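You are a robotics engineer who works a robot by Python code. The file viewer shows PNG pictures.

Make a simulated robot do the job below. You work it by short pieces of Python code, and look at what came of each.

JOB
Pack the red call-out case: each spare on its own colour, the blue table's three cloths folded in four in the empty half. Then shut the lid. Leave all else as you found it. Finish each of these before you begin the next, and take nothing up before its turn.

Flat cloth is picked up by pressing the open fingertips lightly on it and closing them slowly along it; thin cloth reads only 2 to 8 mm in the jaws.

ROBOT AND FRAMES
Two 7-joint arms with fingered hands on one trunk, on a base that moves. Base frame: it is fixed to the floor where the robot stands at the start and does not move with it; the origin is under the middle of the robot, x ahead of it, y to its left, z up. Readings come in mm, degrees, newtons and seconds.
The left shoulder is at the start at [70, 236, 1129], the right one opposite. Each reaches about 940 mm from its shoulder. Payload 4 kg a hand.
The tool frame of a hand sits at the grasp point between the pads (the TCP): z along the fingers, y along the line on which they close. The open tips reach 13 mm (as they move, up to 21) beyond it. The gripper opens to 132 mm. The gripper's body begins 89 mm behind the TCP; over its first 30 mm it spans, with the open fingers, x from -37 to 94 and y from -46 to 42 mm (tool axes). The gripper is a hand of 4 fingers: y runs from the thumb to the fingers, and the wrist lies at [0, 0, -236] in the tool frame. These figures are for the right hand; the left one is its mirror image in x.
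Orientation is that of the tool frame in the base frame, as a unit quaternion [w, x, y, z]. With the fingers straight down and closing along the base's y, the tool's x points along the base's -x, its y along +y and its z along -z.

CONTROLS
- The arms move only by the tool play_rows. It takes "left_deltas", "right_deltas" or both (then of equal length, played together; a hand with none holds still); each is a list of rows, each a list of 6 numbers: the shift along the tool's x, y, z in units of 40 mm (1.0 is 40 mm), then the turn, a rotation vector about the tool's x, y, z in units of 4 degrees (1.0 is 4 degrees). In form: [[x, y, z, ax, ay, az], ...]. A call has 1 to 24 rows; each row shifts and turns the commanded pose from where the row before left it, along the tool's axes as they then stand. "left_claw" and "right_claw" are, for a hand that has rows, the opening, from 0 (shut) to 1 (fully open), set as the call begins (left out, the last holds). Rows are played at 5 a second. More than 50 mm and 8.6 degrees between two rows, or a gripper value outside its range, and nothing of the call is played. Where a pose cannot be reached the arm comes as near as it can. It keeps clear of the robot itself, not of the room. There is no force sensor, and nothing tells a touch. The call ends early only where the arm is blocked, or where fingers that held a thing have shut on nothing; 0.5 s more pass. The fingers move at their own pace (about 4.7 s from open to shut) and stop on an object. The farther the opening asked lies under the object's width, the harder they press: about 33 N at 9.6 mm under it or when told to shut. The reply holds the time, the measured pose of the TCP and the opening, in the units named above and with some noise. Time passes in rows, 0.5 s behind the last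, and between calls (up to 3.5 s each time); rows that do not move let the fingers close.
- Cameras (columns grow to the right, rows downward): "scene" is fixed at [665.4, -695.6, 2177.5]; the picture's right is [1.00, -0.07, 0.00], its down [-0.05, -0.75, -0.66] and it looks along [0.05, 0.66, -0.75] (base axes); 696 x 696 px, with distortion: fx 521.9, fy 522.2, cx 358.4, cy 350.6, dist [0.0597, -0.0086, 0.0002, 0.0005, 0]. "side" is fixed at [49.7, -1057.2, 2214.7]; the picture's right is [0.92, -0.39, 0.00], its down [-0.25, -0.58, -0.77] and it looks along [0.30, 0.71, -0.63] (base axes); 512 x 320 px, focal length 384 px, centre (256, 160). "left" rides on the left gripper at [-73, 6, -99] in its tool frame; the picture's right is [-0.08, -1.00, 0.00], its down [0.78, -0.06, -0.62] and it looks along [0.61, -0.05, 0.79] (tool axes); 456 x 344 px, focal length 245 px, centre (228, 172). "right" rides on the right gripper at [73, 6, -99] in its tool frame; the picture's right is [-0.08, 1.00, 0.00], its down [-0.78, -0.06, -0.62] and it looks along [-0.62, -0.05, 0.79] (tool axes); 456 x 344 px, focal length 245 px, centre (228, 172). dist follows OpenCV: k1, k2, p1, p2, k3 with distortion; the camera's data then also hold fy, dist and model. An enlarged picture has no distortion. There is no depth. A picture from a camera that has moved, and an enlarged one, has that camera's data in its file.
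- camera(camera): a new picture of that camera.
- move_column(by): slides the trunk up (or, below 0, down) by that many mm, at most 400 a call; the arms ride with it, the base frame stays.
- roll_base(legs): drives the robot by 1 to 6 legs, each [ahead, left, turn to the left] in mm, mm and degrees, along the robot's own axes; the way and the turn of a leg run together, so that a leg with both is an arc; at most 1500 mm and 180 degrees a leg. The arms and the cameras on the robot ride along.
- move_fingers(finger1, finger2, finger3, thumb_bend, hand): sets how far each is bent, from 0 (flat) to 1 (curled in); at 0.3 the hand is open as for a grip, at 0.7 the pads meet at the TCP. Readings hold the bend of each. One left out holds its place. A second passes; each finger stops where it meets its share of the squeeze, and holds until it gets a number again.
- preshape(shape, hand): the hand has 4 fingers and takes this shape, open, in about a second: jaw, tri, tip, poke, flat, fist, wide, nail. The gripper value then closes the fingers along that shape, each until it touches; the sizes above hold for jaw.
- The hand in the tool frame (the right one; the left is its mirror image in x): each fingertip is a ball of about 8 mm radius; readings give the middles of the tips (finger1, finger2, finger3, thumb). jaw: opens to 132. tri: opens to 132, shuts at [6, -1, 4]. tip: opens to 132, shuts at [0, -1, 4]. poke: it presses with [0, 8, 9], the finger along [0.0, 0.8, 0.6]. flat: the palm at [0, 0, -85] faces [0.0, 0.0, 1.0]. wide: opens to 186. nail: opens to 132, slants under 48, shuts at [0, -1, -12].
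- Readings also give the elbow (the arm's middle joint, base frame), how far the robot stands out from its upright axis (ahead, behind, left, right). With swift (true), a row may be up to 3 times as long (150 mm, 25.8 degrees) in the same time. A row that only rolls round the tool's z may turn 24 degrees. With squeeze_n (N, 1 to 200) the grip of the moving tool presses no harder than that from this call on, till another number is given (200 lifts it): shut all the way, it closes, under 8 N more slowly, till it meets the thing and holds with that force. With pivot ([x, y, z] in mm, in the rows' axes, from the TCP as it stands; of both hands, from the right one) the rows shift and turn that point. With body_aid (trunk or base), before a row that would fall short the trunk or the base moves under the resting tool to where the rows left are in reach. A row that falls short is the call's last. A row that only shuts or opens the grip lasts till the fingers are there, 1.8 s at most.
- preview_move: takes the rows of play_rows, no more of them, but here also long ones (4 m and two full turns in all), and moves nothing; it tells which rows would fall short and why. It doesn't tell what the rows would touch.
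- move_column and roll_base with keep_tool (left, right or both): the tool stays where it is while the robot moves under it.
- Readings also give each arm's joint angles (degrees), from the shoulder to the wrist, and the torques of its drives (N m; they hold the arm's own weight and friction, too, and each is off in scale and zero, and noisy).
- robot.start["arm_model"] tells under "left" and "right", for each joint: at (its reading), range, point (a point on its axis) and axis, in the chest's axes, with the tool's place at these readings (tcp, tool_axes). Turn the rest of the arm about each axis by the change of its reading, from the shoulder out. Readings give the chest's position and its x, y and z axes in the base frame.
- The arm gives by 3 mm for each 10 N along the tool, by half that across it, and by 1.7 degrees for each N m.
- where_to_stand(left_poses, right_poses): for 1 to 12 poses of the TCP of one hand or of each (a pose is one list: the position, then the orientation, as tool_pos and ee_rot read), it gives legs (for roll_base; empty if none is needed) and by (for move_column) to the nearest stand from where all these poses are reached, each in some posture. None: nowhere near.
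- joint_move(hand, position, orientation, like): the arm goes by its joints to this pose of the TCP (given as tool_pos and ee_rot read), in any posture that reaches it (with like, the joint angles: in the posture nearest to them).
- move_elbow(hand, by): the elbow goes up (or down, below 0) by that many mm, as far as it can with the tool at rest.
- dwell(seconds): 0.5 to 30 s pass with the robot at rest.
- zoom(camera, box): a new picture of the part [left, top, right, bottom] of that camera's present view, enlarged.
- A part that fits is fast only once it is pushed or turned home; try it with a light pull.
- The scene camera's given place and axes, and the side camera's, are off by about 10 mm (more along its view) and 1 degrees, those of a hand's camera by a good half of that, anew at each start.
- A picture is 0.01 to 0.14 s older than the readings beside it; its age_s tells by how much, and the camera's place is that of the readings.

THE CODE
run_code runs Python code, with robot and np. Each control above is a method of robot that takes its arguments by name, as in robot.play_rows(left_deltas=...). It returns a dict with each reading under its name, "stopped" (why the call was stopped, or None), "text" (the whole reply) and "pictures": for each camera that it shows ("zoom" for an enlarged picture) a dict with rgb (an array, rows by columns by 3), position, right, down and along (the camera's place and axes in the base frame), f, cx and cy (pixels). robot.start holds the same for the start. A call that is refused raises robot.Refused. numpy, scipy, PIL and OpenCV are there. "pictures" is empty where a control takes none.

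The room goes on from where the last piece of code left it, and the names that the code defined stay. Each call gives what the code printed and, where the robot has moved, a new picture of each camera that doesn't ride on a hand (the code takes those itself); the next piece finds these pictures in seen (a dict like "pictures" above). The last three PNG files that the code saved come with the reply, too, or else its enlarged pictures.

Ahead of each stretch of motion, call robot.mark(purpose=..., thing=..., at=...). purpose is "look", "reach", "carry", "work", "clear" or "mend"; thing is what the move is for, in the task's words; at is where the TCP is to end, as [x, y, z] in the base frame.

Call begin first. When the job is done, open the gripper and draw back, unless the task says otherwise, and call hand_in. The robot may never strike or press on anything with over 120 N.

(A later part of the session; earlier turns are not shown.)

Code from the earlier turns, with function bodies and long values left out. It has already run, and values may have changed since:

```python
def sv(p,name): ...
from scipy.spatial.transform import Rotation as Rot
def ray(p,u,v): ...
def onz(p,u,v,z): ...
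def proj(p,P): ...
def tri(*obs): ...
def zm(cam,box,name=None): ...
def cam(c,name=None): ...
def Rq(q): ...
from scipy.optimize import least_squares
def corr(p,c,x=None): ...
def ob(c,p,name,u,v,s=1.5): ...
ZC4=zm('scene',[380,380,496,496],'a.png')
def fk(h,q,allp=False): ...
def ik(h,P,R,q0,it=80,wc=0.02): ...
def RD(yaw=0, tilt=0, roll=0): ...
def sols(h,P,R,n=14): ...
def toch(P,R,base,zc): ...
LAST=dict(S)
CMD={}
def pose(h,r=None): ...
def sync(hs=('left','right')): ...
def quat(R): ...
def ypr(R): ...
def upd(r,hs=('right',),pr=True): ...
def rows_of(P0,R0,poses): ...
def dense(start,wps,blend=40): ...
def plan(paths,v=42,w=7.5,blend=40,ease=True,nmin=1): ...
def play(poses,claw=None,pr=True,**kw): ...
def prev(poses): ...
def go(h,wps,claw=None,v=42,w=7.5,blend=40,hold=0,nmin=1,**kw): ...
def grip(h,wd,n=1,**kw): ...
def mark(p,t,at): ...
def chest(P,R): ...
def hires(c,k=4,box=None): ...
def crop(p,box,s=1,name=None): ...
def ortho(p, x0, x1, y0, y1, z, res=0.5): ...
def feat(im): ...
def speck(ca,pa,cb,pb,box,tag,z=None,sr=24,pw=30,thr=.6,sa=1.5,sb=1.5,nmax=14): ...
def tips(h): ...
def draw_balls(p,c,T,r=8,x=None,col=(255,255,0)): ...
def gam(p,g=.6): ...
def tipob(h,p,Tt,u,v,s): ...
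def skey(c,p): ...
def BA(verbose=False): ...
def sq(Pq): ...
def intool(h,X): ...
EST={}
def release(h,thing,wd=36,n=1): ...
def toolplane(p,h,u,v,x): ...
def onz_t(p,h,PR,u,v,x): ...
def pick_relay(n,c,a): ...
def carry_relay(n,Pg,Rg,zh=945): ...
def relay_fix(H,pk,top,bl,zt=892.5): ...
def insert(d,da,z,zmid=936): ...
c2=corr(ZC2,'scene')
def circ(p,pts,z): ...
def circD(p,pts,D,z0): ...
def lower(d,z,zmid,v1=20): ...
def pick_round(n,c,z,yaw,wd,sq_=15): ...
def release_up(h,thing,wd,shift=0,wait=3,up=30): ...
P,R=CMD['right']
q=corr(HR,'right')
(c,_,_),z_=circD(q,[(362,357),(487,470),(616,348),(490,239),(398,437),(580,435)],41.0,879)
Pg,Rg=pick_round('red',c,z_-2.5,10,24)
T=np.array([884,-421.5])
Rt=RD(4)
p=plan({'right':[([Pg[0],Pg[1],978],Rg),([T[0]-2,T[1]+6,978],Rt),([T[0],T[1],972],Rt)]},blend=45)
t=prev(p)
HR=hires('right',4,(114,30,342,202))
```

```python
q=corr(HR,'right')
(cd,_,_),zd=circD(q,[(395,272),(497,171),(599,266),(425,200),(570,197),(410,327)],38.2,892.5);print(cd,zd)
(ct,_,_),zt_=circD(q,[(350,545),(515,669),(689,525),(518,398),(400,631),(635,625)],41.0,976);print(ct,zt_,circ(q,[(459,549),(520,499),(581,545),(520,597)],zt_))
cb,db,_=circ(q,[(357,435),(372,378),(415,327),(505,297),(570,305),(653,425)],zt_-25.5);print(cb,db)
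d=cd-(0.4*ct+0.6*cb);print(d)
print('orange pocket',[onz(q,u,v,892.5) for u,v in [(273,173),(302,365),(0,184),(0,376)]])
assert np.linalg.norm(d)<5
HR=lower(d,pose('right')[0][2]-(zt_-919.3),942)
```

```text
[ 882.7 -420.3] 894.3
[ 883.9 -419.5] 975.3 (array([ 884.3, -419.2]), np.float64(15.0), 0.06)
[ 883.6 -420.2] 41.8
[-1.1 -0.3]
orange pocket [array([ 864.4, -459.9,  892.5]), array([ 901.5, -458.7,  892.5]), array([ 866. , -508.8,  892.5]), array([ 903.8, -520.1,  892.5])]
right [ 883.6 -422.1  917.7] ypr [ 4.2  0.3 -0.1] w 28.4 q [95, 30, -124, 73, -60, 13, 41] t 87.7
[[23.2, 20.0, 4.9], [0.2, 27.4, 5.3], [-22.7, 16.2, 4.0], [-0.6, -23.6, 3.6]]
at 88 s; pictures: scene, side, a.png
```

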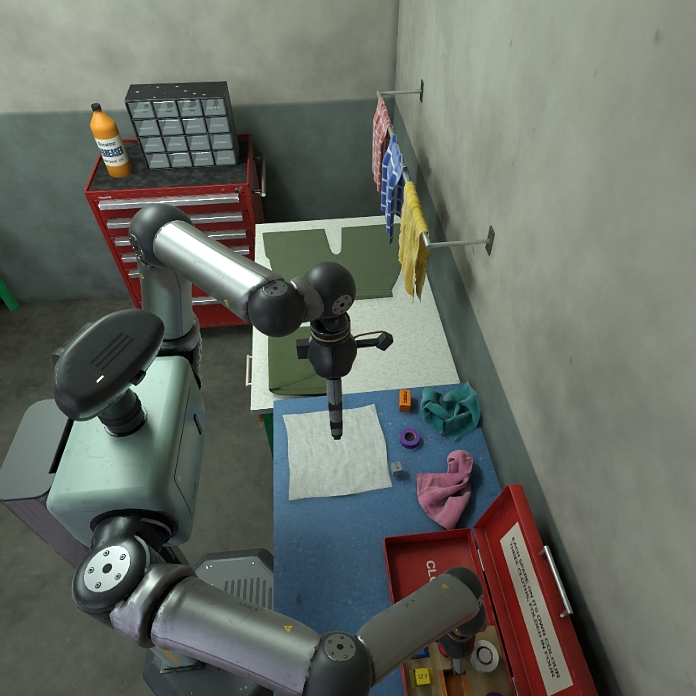

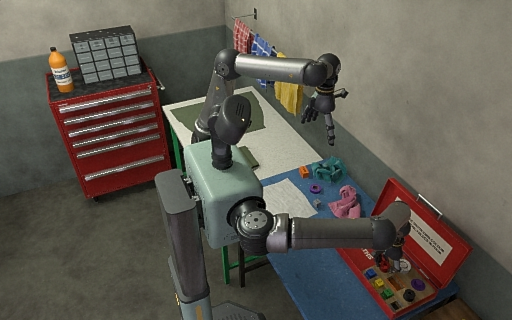

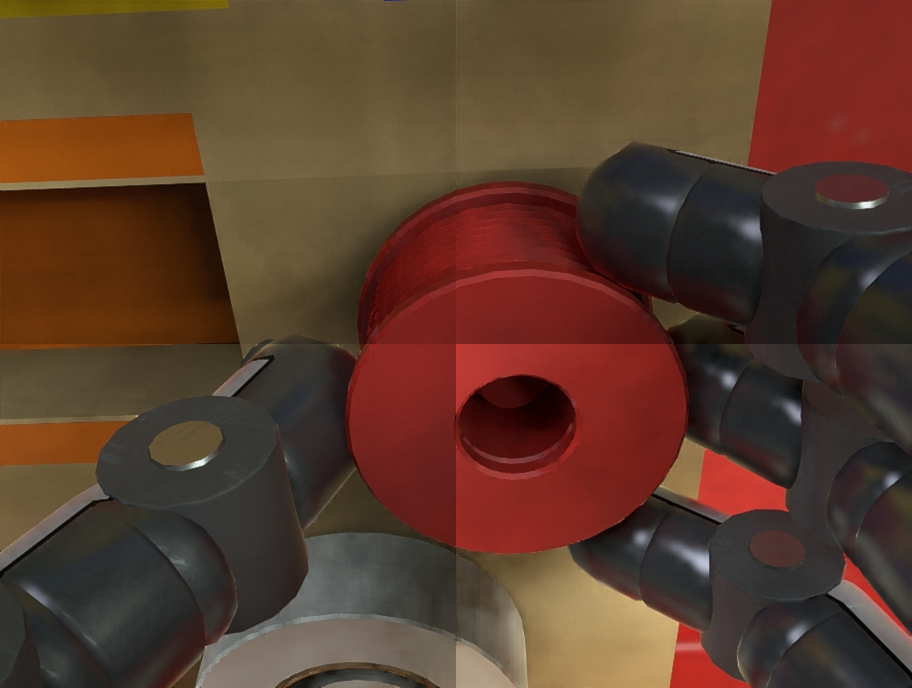

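```python
release_up('right','red spare',48,2.3,wait=4,up=55)
Qn=LAST['right_joint angles']
need=[([831,20,889],9),([831,20,975],9),([885,122,870],20),([885,122,970],20),([885,250,885],90),([885,250,975],90),([823,-568,918],2),([823,-568,975],2),([961,-532,910],10),([961,-532,970],10),([884,-490,910],92),([884,-490,975],92)]
res=[]
for bx in (320,350,380):
    for by in (-130,-90,-50):
        for th in (10,20,30):
            if np.hypot(520-bx,268-by)<370: continue
            ms=[]
            for P,y in need:
                q,e,m=ik('right',*toch(P,RD(y),(bx,by,th),1349),[92,15,-118,70,-66,10,50],it=30); ms.append(m if e<2 else -e)
            res.append((min(ms),bx,by,th,np.round(ms).astype(int).tolist()))
for r in sorted(res,reverse=True)[:10]: print(r)
```

```text
right [ 882.2 -419.4  972.9] ypr [4.2 0.3 0. ] w 48.4 q [102, 31, -125, 77, -64, 16, 42] t 89.6
(np.float64(8.13598983035395), 380, -90, 30, [15, 14, 17, 14, 10, 14, 25, 17, 20, 8, 22, 11])
(np.float64(6.805972707608888), 320, -50, 30, [16, 13, 17, 14, 15, 15, 23, 14, 19, 7, 20, 8])
(np.float64(5.51735338399752), 350, -90, 30, [16, 13, 17, 14, 6, 12, 24, 15, 19, 7, 21, 8])
(np.float64(-14.336209045346807), 320, -90, 30, [16, 13, 17, 14, -14, 8, 22, 13, 19, 7, 19, 7])
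(np.float64(-26.32093184395973), 380, -130, 30, [15, 14, 16, 14, -26, 1, 25, 17, 19, 7, 21, 9])
(np.float64(-29.983336697063073), 320, -50, 20, [16, 14, 16, 14, -30, -24, 18, 7, 17, 8, 18, 5])
(np.float64(-77.6038556424796), 350, -130, 30, [16, 14, 16, 14, -78, -7, 23, 15, 19, 7, 19, 7])
(np.float64(-80.01302951942276), 350, -90, 20, [16, 15, 15, 14, -69, -80, 19, 8, 17, 7, 17, 5])
(np.float64(-104.47056214074776), 380, -90, 20, [16, 15, 16, 14, -104, -71, 20, 10, 17, 7, 18, 4])
(np.float64(-122.21320944320227), 380, -130, 20, [15, 15, 14, 13, -122, -113, 19, 9, 17, 7, 17, 4])
at 90 s; pictures: scene, side
```

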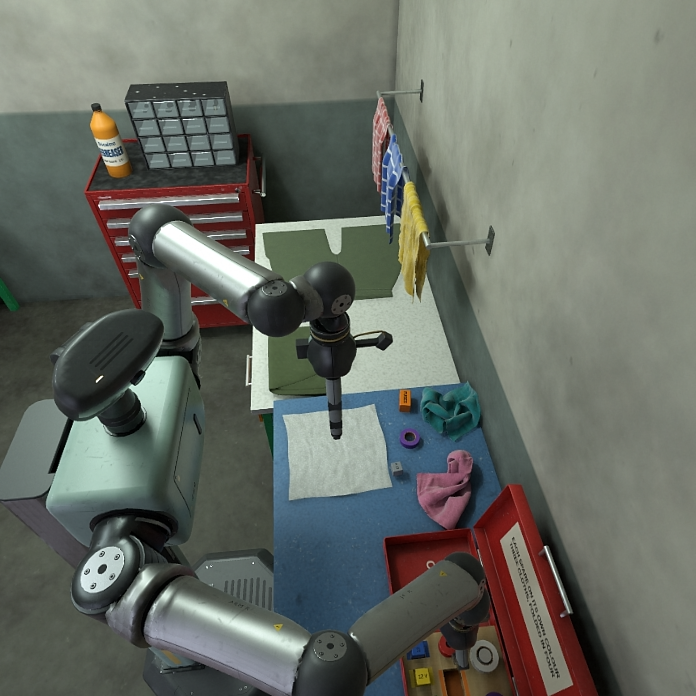

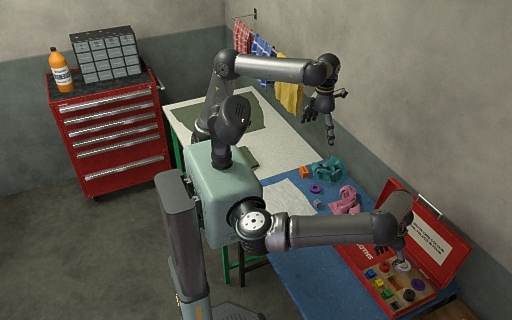

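```python
mark('reach','grey spare',[831,20,889])
go('right',[([735,-365,980],RD(-23))],claw=46)
r=upd(robot.roll_base(legs=[[95,77,32]]),('right','left'));print(r['robot x, y, heading'],r['chest position']);sync()
c,a,_=EST['gray'];c=c+[-1.5,-2,0];P,R=CMD['right']
p=plan({'right':[([c[0],c[1],930],RD(a))]},v=30);t=prev(p);print(t)
assert t.startswith('every') and np.linalg.norm(P[:2]-c[:2])<70
play(p)
HR=hires('right',4,(114,60,342,232));sv(HR,'a.png');HG=hires('right',4);crop(HG,[0,0,1824,1376],.5,'b.png');
```

```text
right [ 734.5 -365.2  981.1] ypr [-22.8   0.6  -0. ] w 46.2 q [102, 42, -116, 114, -70, 0, 93] t 91.1
right [844.2  17.1 980.9] ypr [9.2 0.2 0. ] w 46.2 q [102, 42, -116, 114, -70, 1, 93] t 93.6
left [ 679.3  164.8 1468.5] ypr [32.4 -0.  -0. ] w 131.8 q [170, -7, -132, 79, -77, 87, -118] t 93.6
[333.1, -53.9, 32.2] [335.5, -51.7, 1348.5]
every row is in reach
right fingertips at the last pose, as now bent (base frame): [[803.0, 46.0, 925.0], [825.0, 50.0, 925.0], [848.0, 54.0, 925.0], [835.0, -13.0, 926.0]]
right [829.8  19.5 929.6] ypr [9.2 0.2 0. ] w 46.2 q [96, 40, -118, 112, -66, -5, 93] t 94.6
at 95 s; pictures: scene, side, a.png, b.png
```

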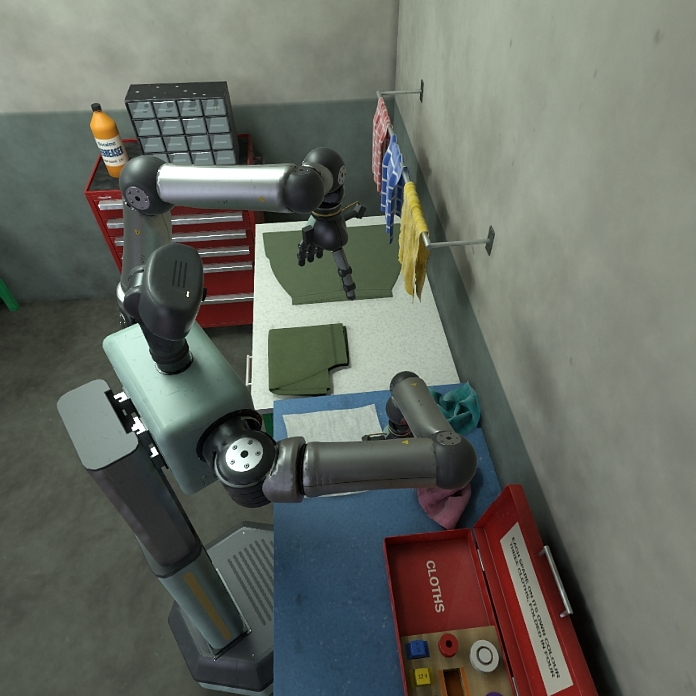

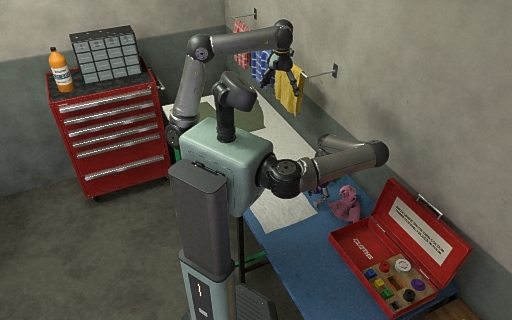

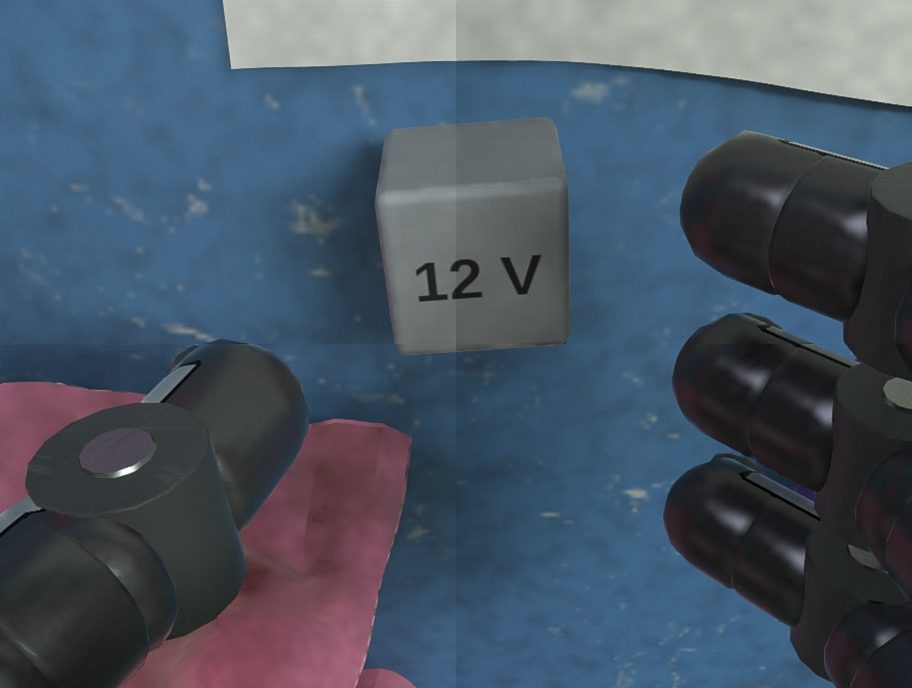

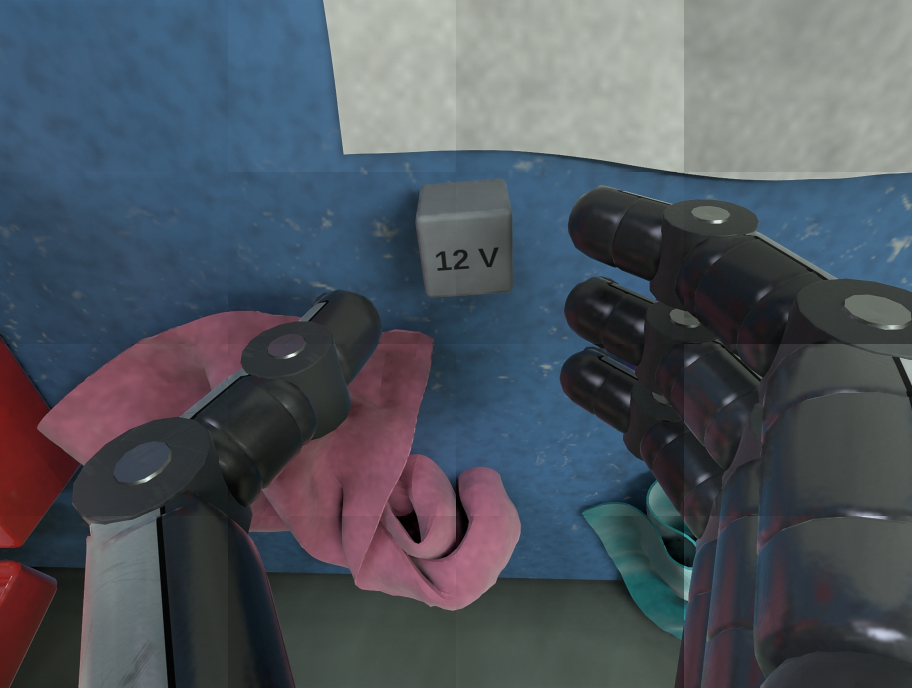

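```python
hq=corr(HR,'right')
c,a,l=sq(np.array([onz(hq,u,v,891.5) for u,v in [(375,198),(568,182),(570,343),(398,355)]]));print(c,a,l)
Rg=RD(a-0.2);Pg=np.array([c[0],c[1],889.5])+Rg[:,1]*0.5
go('right',[(Pg,Rg)],v=18)
r=upd(robot.move_fingers(hand='right',finger1=0.0,finger3=0.0,finger2=0.67,thumb_bend=0.67));print(r['right_fingertips'],r['right_bend'])
HR=hires('right',4,(114,60,342,232));sv(HR,'a.png')
```

```text
[831.1  18.4 891.5] 9.486253602211406 [28.3 27.7 28.2 27.6]
right [831.3  18.2 889.2] ypr [9.1 0.2 0. ] w 46.2 q [92, 39, -120, 108, -62, -8, 90] t 95.8
right [831.   17.9 890.1] ypr [ 9.2  0.2 -0.1] w 64.5 q [92, 39, -120, 108, -62, -8, 90] t 97.0
[[22.8, 60.6, 4.2], [-0.4, 25.9, 7.9], [-23.0, 62.3, 4.3], [-0.1, -16.1, 3.6]] [0.38, 0.59, 0.38, 0.68]
at 97 s; pictures: scene, side, a.png
```

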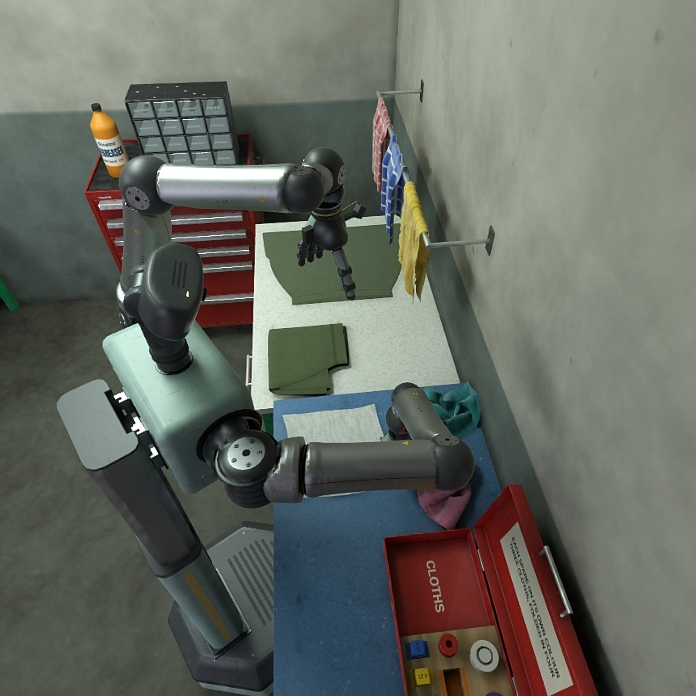

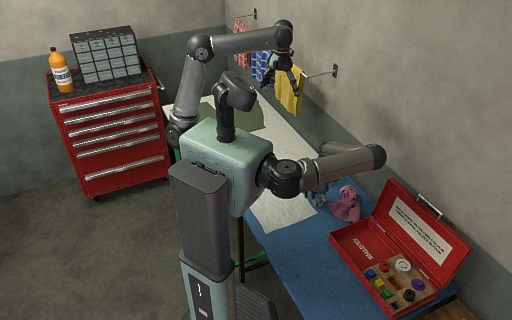

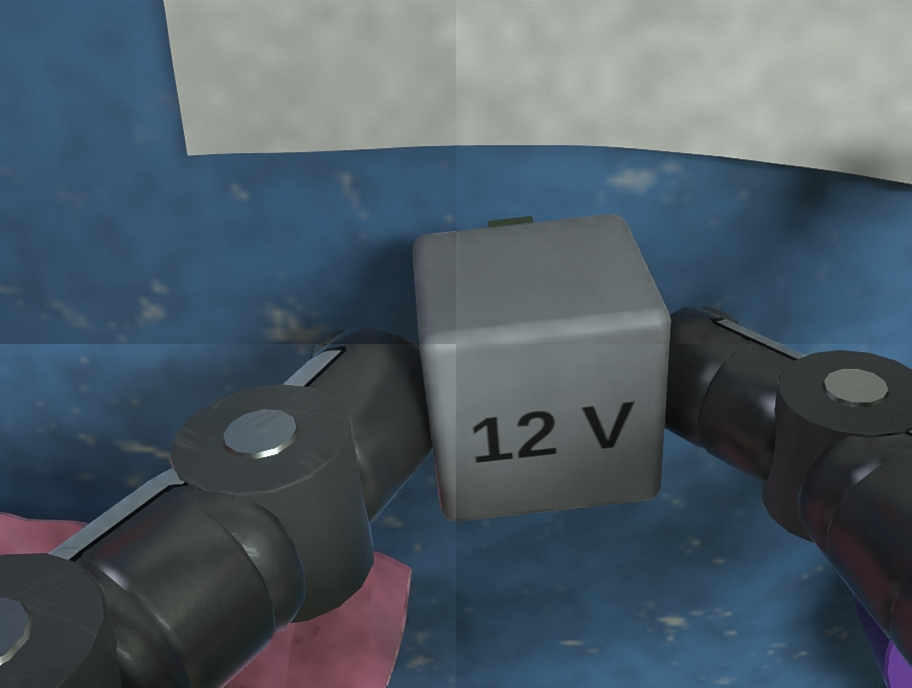

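```python
def boxfit(H,h,top,bot,sx=27.5,sy=28.3,hz=25.6):
    # top: near-left, near-right, far-right, far-left ; bot: near-left, near-right (picture), in tool frame
    q=corr(H,h);P,R=pose(h)
    M=np.array([[sx/2,-sy/2,0],[sx/2,sy/2,0],[-sx/2,sy/2,0],[-sx/2,-sy/2,0],[sx/2,-sy/2+.5,hz],[sx/2,sy/2-.5,hz]])
    uv=list(top)+list(bot);ok=[i for i,u in enumerate(uv) if u is not None]
    def f(x): return (proj(q,P+(M[ok]@Rot.from_rotvec(np.radians(x[3:])).as_matrix().T+x[:3])@R.T)-np.array([uv[i] for i in ok])).ravel()
    s=least_squares(f,np.zeros(6));print('in tool',s.x,'rms',np.sqrt(np.mean(s.fun**2)).round(1));return s.x[:3],Rot.from_rotvec(np.radians(s.x[3:])).as_matrix()
boxfit(HR,'right',[(420,345),(670,320),(660,498),(444,521)],[(413,238),(622,213)])
mark('carry','grey spare',[823,-568,914])
P,R=CMD['right']
go('right',[(P+[0,0,60],R)],v=25);print(LAST['right_fingertips'],LAST['right_bend'])
HR=hires('right',4,(114,60,342,232));sv(HR,'a.png')
```

```text
in tool [ 0.1  7.1 -3.3  4.4  1.9 -0.4] rms 1.2
right [831.5  18.1 948.6] ypr [9.1 0.2 0. ] w 71.3 q [98, 41, -118, 114, -67, -3, 94] t 98.3
[[22.8, 72.1, 0.8], [0.9, 28.9, 7.6], [-22.4, 73.5, 1.2], [0.0, -10.3, 3.6]] [0.32, 0.56, 0.31, 0.68]
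at 98 s; pictures: scene, side, a.png
```

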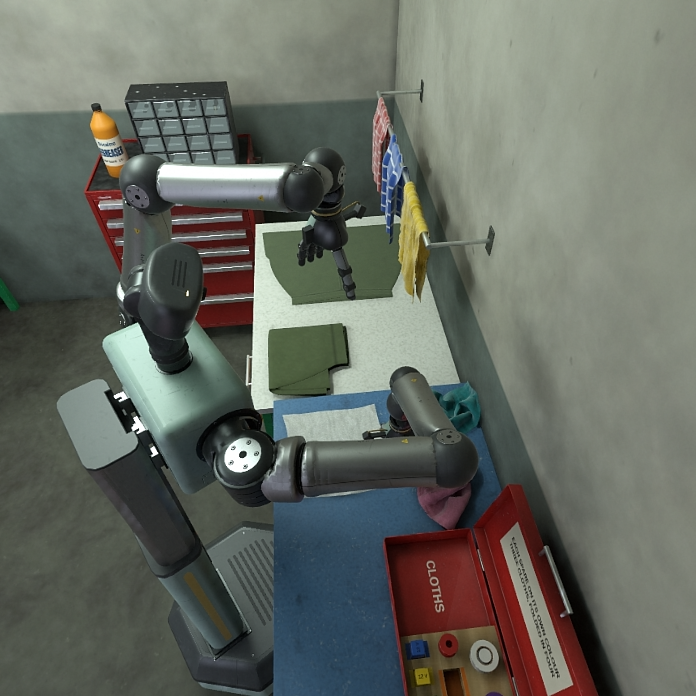

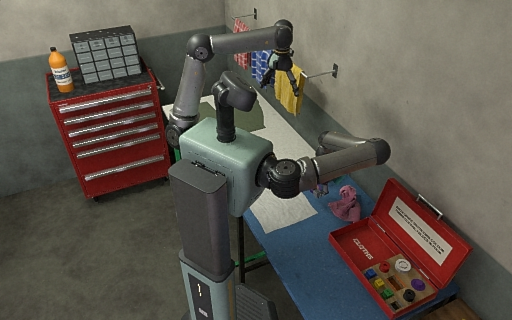

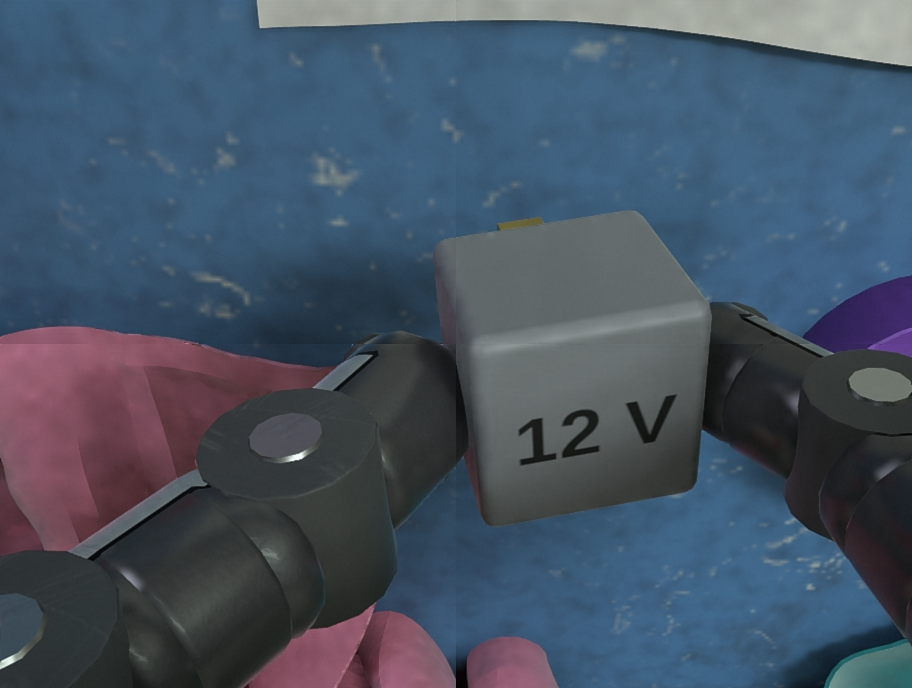

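```python
tb,Rb=boxfit(HR,'right',[(466,349),(711,309),(697,488),(486,527)],[(436,243),(636,209)])
kt=toolplane(HR,'right',285,437,10.5);kf=toolplane(HR,'right',880,384,10.5);print(kt,kf)
ft=np.array(LAST['right_fingertips'])
def obst_d(X):
    d=[]
    Rc=Rot.from_euler('z',-2.1,degrees=True).as_matrix();L=(X-[823,-568.3,0])@Rc.T
    def box(lo,hi): return np.linalg.norm(np.maximum(0,np.maximum(np.array(lo)-L,L-np.array(hi))),axis=1).min()
    d.append(box([-39,-31,850],[-35,400,911]));d.append(box([-39,-31,850],[200,-26.7,911]));d.append(box([-14,35.5,850],[14,63.5,910.5]))
    r=np.maximum(0,np.linalg.norm(X[:,:2]-[888.5,-559.5],axis=1)-20.5);d.append(np.hypot(r,np.maximum(0,X[:,2]-918.5)).min())
    return np.array(d)
for yaw in (-88,92):
  for ztop in (914,918,922):
    Rt=RD(yaw+0.1)@Rb.T;Pt=np.array([823,-568.3,ztop])-Rt@tb;o=[]
    for a,b in [(ft[3],[0,kt[1],kt[2]]),(ft[1],[0,kf[1],kf[2]]),(ft[0],ft[0]+[0,-3,-22]),(ft[2],ft[2]+[0,-3,-22])]:
        X=Pt+np.linspace(a,b,10)@Rt.T;o.append(np.round(obst_d(X)-9,1).min())
    q,e,m=ik('right',*chest(Pt,Rt),LAST['right_joint angles'])
    print(yaw,ztop,o,np.round(q),round(e,1),round(m))
```

```text
in tool [ 0.3 11.9 -2.9 10.1  1.4 -0.9] rms 1.0
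[ 10.5 -21.8 -15.4] [ 10.5  41.3 -12.1]
-88 914 [np.float64(-3.1), np.float64(11.9), np.float64(-7.1), np.float64(1.3)] [  62.  123. -110.  104.  -34.    2.  102.] 0.0 24
-88 918 [np.float64(-0.4), np.float64(13.3), np.float64(-3.1), np.float64(3.0)] [  62.  123. -110.  104.  -35.    2.  102.] 0.0 24
-88 922 [np.float64(2.2), np.float64(14.8), np.float64(0.9), np.float64(5.7)] [  62.  124. -109.  104.  -36.    2.  102.] 0.0 23
92 914 [np.float64(1.9), np.float64(4.6), np.float64(14.3), np.float64(15.2)] [ 33. 106. -83.  84. -52.  22. -75.] 0.0 32
92 918 [np.float64(3.2), np.float64(6.2), np.float64(16.2), np.float64(17.2)] [ 32. 106. -82.  84. -52.  22. -75.] 0.0 32
92 922 [np.float64(5.6), np.float64(7.6), np.float64(18.5), np.float64(19.6)] [ 32. 107. -82.  85. -52.  22. -75.] 0.0 32
at 98 s; pictures: none, as the robot has not moved
```

```python
P,R=CMD['right']
Rt=RD(92.1)@Rb.T;Pt=np.array([823,-568.3,952])-Rt@tb
p=plan({'right':[([P[0]-10,P[1]-50,985],R),(Pt+[0,20,35],Rt),(Pt,Rt)]},blend=35);t=prev(p);print(t)
assert t.startswith('every')
play(p);print(LAST['right_fingertips'],LAST['right_bend'])
HR=hires('right',4,(114,30,342,288));sv(HR,'a.png')
```

```text
every row is in reach
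right fingertips at the last pose, as now bent (base frame): [[764.0, -593.0, 958.0], [805.0, -569.0, 944.0], [762.0, -547.0, 959.0], [845.0, -568.0, 942.0]]
right [ 834.9 -568.8  946.3] ypr [ 91.1   1.5 -10.3] w 71.3 q [46, 109, -86, 86, -63, 19, -79] t 102.0
[[22.8, 72.1, 0.8], [0.9, 28.9, 7.6], [-22.4, 73.5, 1.2], [0.0, -10.3, 3.6]] [0.32, 0.56, 0.31, 0.68]
at 102 s; pictures: scene, side, a.png
```

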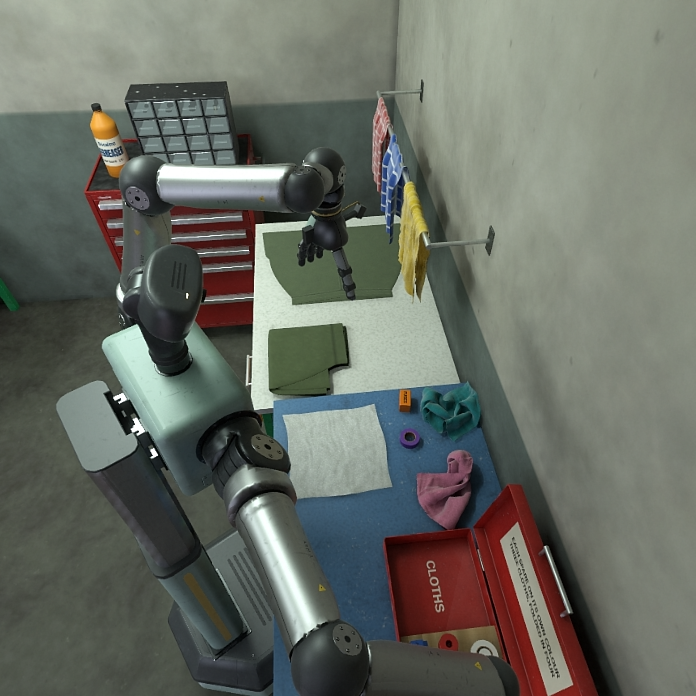

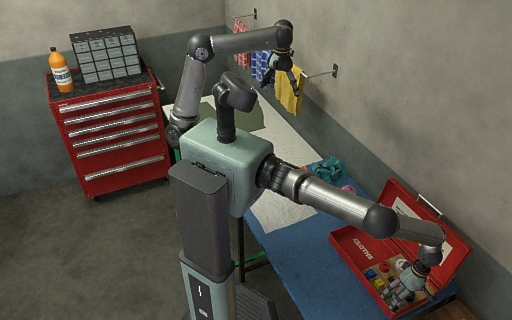

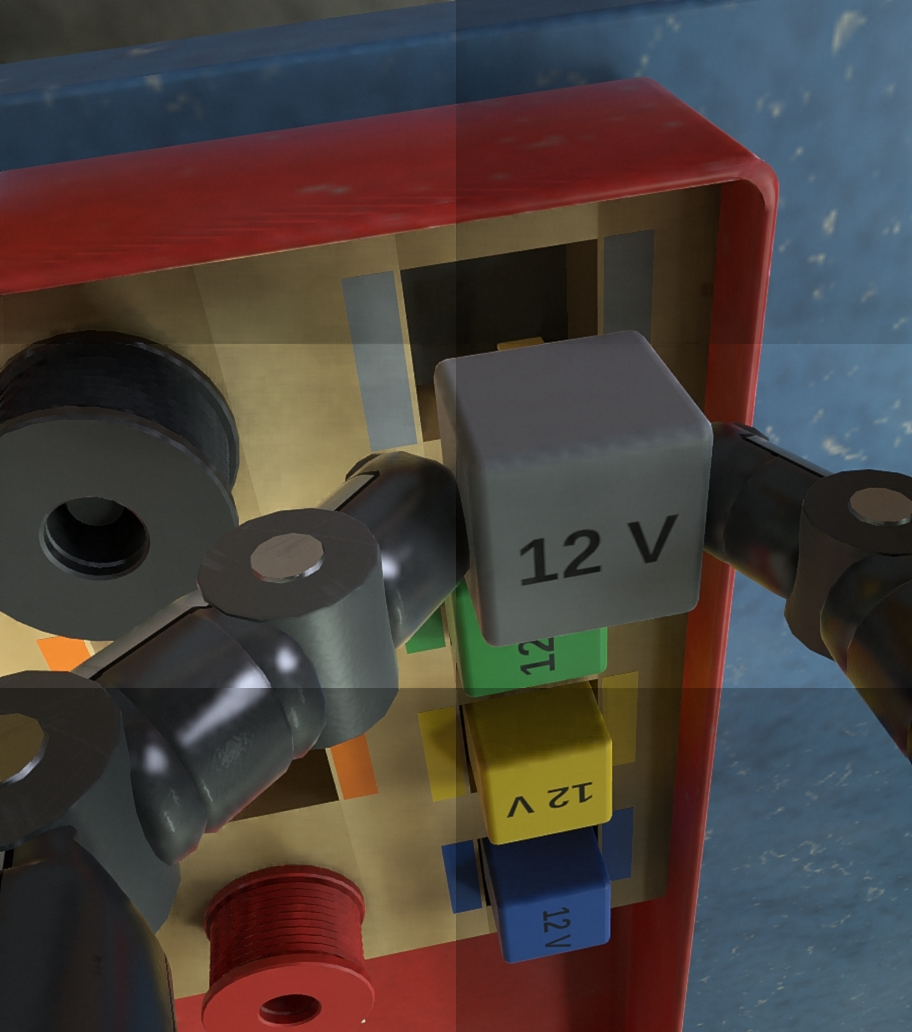

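```python
tb,Rb=boxfit(HR,'right',[(467,470),(713,430),(698,609),(487,648)],[(435,364),(637,329)])
P,R=pose('right');print('top',P+R@tb,'bottom',P+R@(tb+Rb[:,2]*26),ypr(R@Rb))
q=corr(HR,'right')
for z in (890,892.5,895):
    X=np.array([onz(q,u,v,z) for u,v in [(401,269),(598,239),(423,441)]]);print(z,(X[1]+X[2])/2,np.linalg.norm(X[1]-X[0]),np.linalg.norm(X[2]-X[0]),np.degrees(np.arctan2(*(X[0]-X[1])[[1,0]])), onz(q,443,845,z)-onz(q,342,278,z))
```

```text
in tool [-0.8 13.3 -3.1 10.5  1.5 -0.8] rms 1.0
top [ 822.3 -568.4  951.8] bottom [ 822.4 -568.4  925.8] [92.   0.   0.2]
890 [ 820.  -564.2  890. ] 32.430640015150274 32.48039547389385 1.5950279746470208 [ -5.8 155.1   0. ]
892.5 [ 820.5 -565.5  892.5] 31.894240136137007 31.943172644052797 1.5950279746467326 [ -5.7 152.5   0. ]
895 [ 821.  -566.8  895. ] 31.357840257123865 31.40594981421151 1.5950279746470515 [ -5.6 150.    0. ]
at 102 s; pictures: none, as the robot has not moved
```

```python
HR=lower([-1.1,1.1],946.3-(951.8-916.5),934,v1=12)
```

```text
right [ 831.1 -568.   913.3] ypr [ 90.9   1.2 -10.2] w 76.1 q [46, 106, -90, 85, -58, 18, -78] t 103.4
  off by right [-2.  -1.4  1.5]
[[22.0, 75.8, -0.1], [0.9, 28.9, 7.6], [-22.9, 76.5, 0.8], [0.7, -12.5, 3.4]]
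at 104 s; pictures: scene, side, a.png
```

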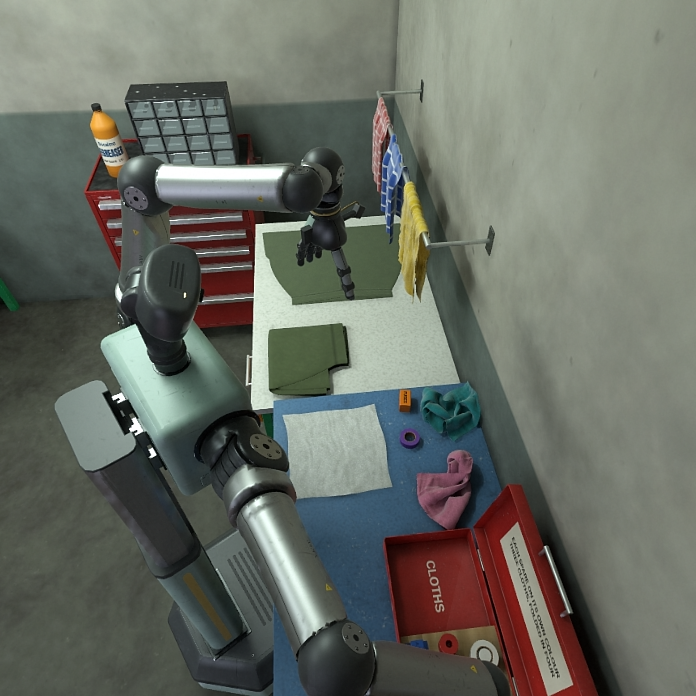

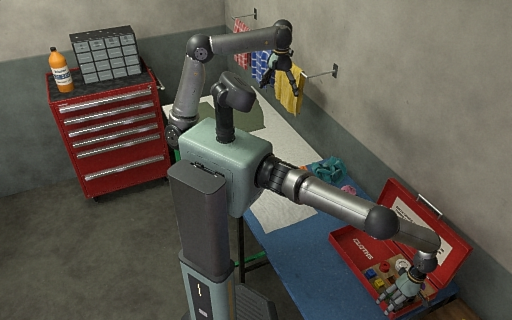

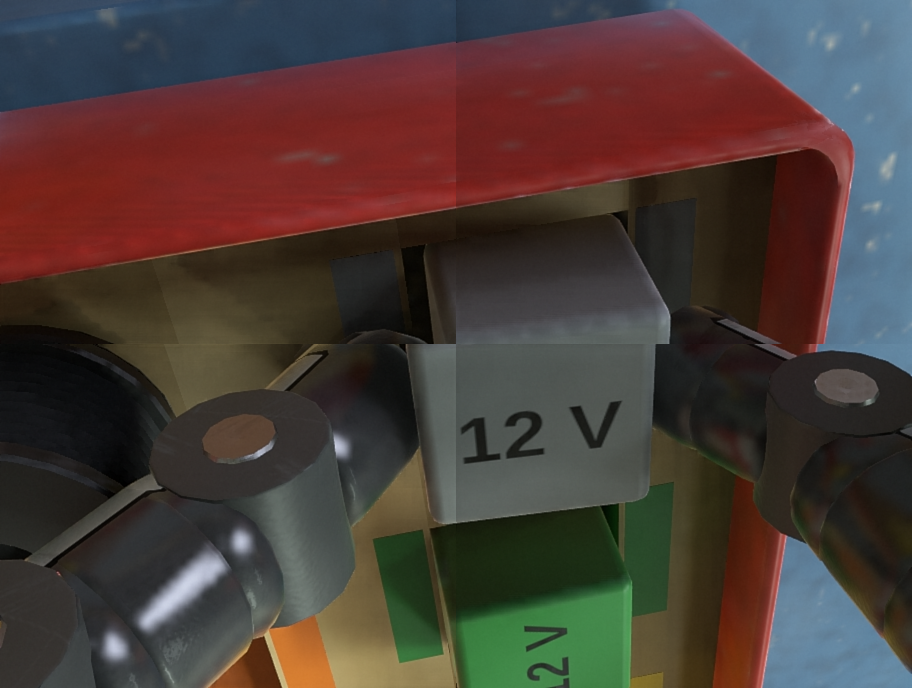

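```python
r=robot.camera(camera='right');print(r['text'])
HR=hires('right',4,(114,60,342,232));sv(gam(HR,.7),'a.png')
```

```text
taken
at 104 s; pictures: a.png
```

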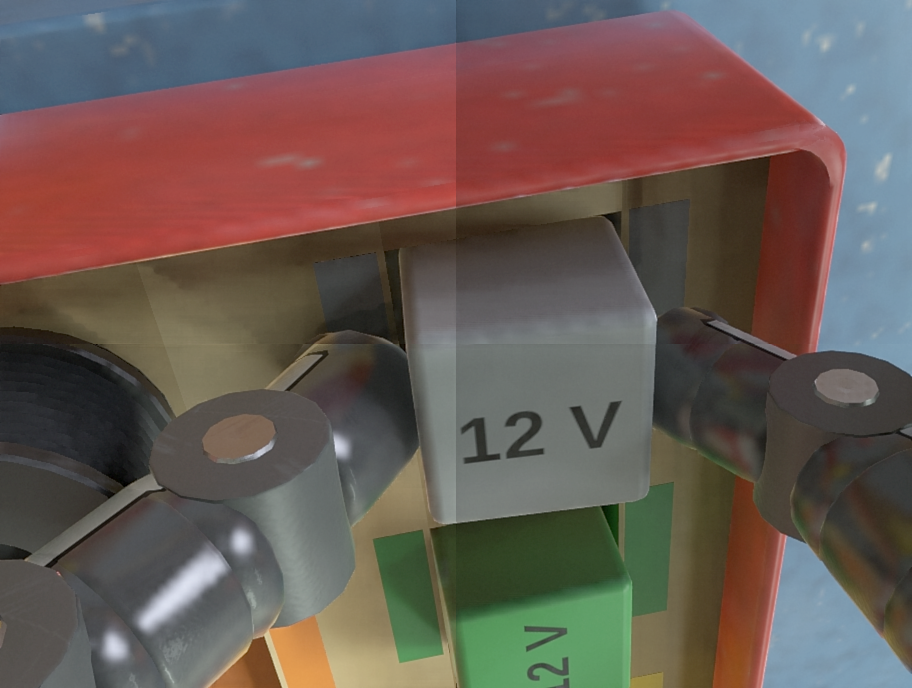

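```python
r=upd(robot.dwell(seconds=0.5));print(r['right_fingertips'],r['right_bend'],r['right_joint torques'],CMD['right'][0],r['chest position'],r['robot x, y, heading'])
tb,Rb=boxfit(HR,'right',[(407,345),(657,317),(648,501),(432,526)],[(400,250),(610,215)])
P,R=pose('right');print('top',P+R@tb,ypr(R@Rb))
```

```text
right [ 828.8 -568.5  914.6] ypr [ 90.8   1.1 -10. ] w 91.1 q [46, 107, -90, 85, -57, 18, -77] t 104.2
[[22.9, 86.1, -3.6], [-0.6, 24.0, 7.5], [-22.3, 87.2, -4.1], [-0.7, -16.4, 4.4]] [0.19, 0.6, 0.18, 0.66] [3.62, 11.81, 8.71, -1.8, 1.92, -0.2, 0.08] [ 833.1 -566.6  911.8] [332.1, -54.8, 1348.6] [332.9, -54.0, 32.2]
in tool [-0.4  6.8 -3.3  5.  -0.4 -0.7] rms 2.6
top [ 822.6 -568.3  919. ] [91.4  1.6 -4.9]
at 104 s; pictures: scene, side
```

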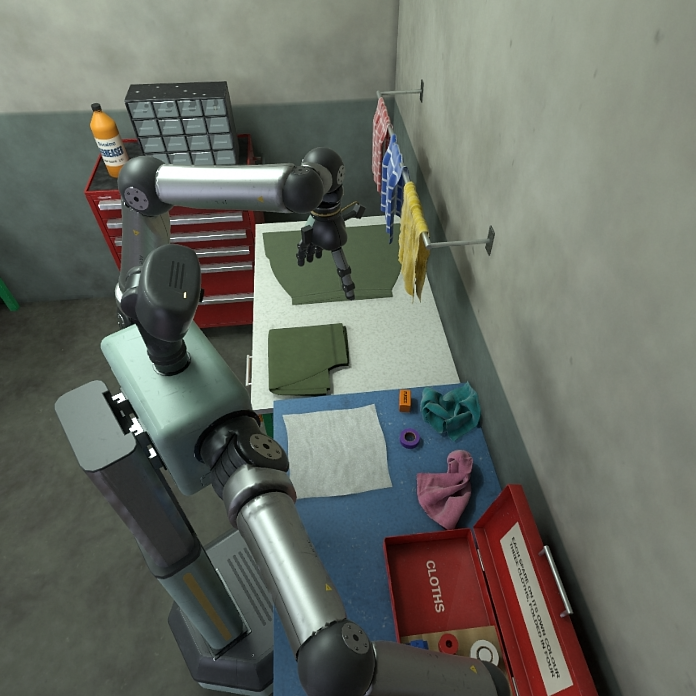

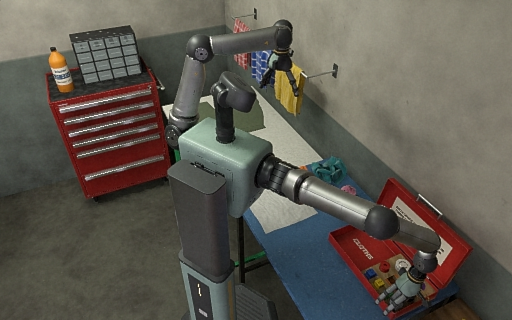

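```python
P,R=CMD['right'];mark('clear','grey spare',P+[0,0,50])
r=upd(robot.move_fingers(hand='right',finger2=0.54,thumb_bend=0.65));print(r['right_fingertips'],r['right_bend'])
go('right',[(P+[0,0,50],R)],v=15);print(LAST['right_fingertips'],LAST['right_bend'])
HR=hires('right',4,(0,30,342,288));sv(gam(HR,.8),'a.png')
```

```text
right [ 828.3 -569.3  914.8] ypr [ 90.7   1.1 -10. ] w 102.3 q [46, 107, -90, 85, -57, 18, -77] t 105.5
[[23.3, 96.5, -6.4], [-0.4, 31.9, 8.1], [-23.1, 99.9, -10.1], [0.3, -18.7, 4.5]] [0.09, 0.55, 0.05, 0.65]
right [ 833.9 -567.5  961.7] ypr [ 91.1   1.3 -10.1] w 126.9 q [47, 111, -84, 88, -66, 19, -80] t 107.0
[[22.7, 104.4, -13.2], [0.0, 33.6, 6.0], [-23.0, 104.0, -13.2], [0.1, -34.0, 6.9]] [0.0, 0.54, 0.0, 0.61]
at 107 s; pictures: scene, side, a.png
```

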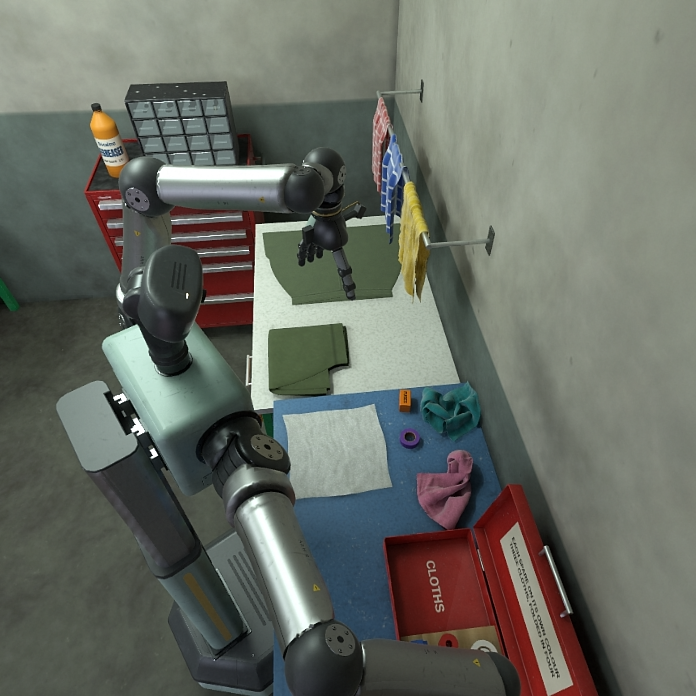

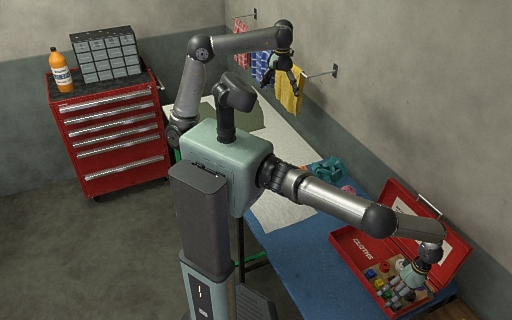

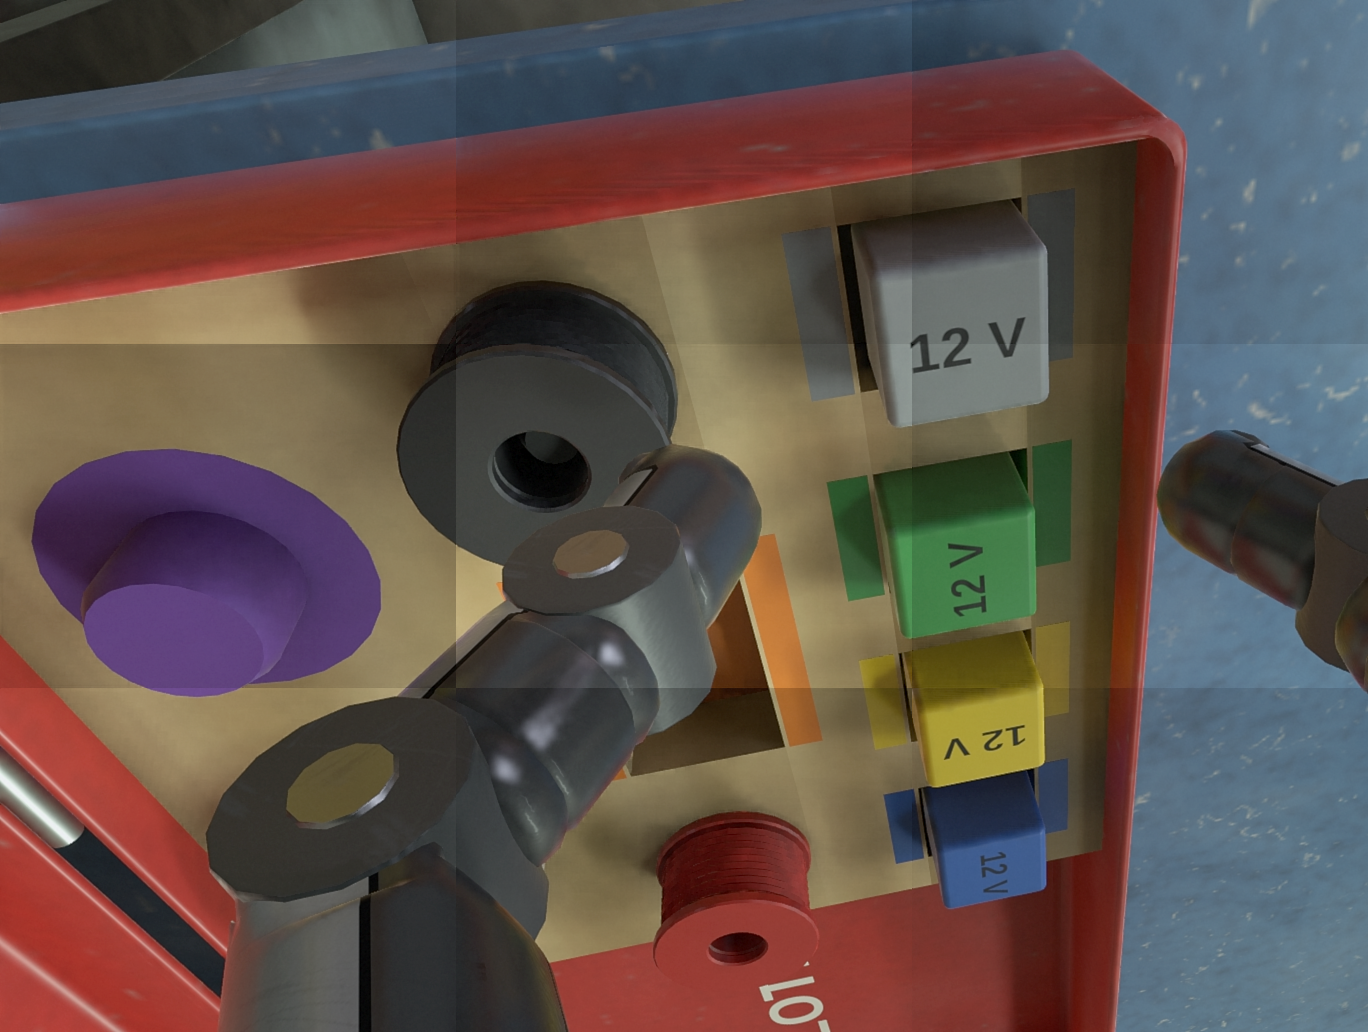

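```python
c4=corr(ZC4,'scene')
for z in (885,890,895): print(z,sq(np.array([onz(c4,u,v,z) for u,v in [(120,60),(185,60),(186,152),(115,150)]])))
print(onz(c4,115,192,853.5),onz(c4,181,195,853.5))
c,a,_=sq(np.array([onz(c4,u,v,890) for u,v in [(120,60),(185,60),(186,152),(115,150)]]));c=c+[-1.5,-3,0]
P,R=CMD['right'];Rg=RD(90+a)
mark('reach','orange spare',[c[0],c[1],889])
p=plan({'right':[([P[0]+3,P[1]+60,995],RD(91)),([c[0]-10,c[1]-60,985],Rg),([c[0],c[1],940],Rg)]},blend=40);t=prev(p);print(t,len(p['right']))
```

```text
885 (array([889. , 259.9, 885. ]), np.float64(-7.281168098213202), array([33.6, 58.8, 35.8, 57.7]))
890 (array([888.1, 256.2, 890. ]), np.float64(-7.281168098213355), array([33.5, 58.5, 35.6, 57.5]))
895 (array([887.3, 252.5, 895. ]), np.float64(-7.28116809821332), array([33.3, 58.3, 35.5, 57.2]))
[868.  229.8 853.5] [901.4 225.2 853.5]
every row is in reach
right fingertips at the last pose, as now bent (base frame): [[779.0, 243.0, 953.0], [852.0, 257.0, 933.0], [786.0, 289.0, 952.0], [920.0, 249.0, 932.0]] 22
at 107 s; pictures: scene, side
```

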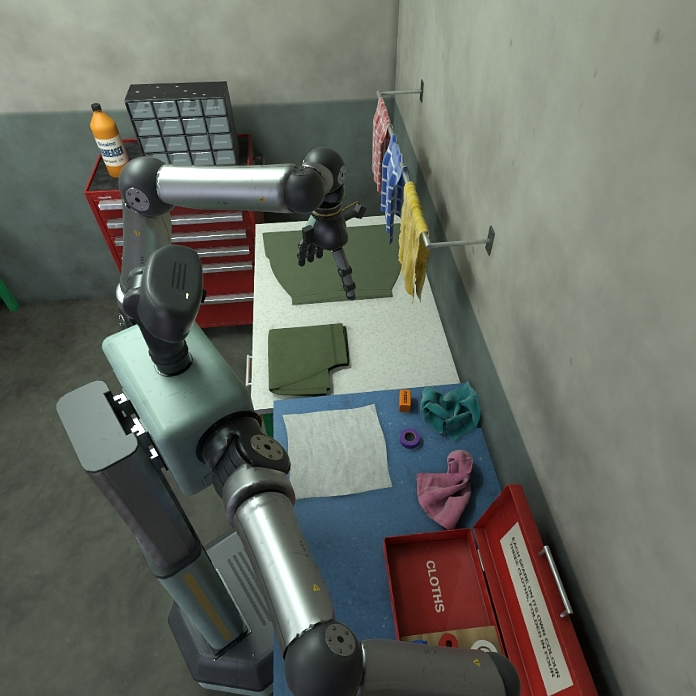

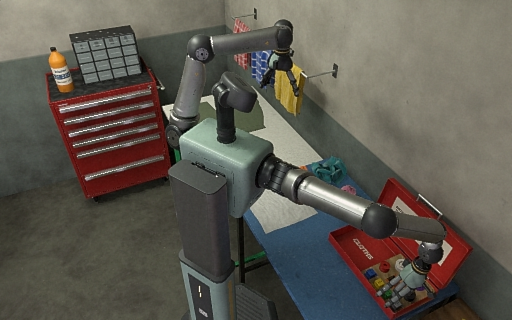

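```python
play(p,{'right':50});print(LAST['right_fingertips'],LAST['right_bend'],LAST['right_shape'])
HO=hires('right',4);HR=crop(HO,[456,0,1368,900],1,'a.png');crop(HO,[0,0,1824,1376],.5,'b.png');
```

```text
right [884.7 253.9 940.6] ypr [82.8 -0.2  0. ] w 50.2 q [92, 0, -117, 54, -68, 17, 6] t 112.7
  off by right [-1.9  0.7  0.6]
[[22.0, 33.3, 4.9], [0.2, 32.3, 5.2], [-22.0, 32.8, 5.6], [-0.3, -35.0, 3.1]] [0.55, 0.55, 0.55, 0.55] jaw
at 113 s; pictures: scene, side, a.png, b.png
```

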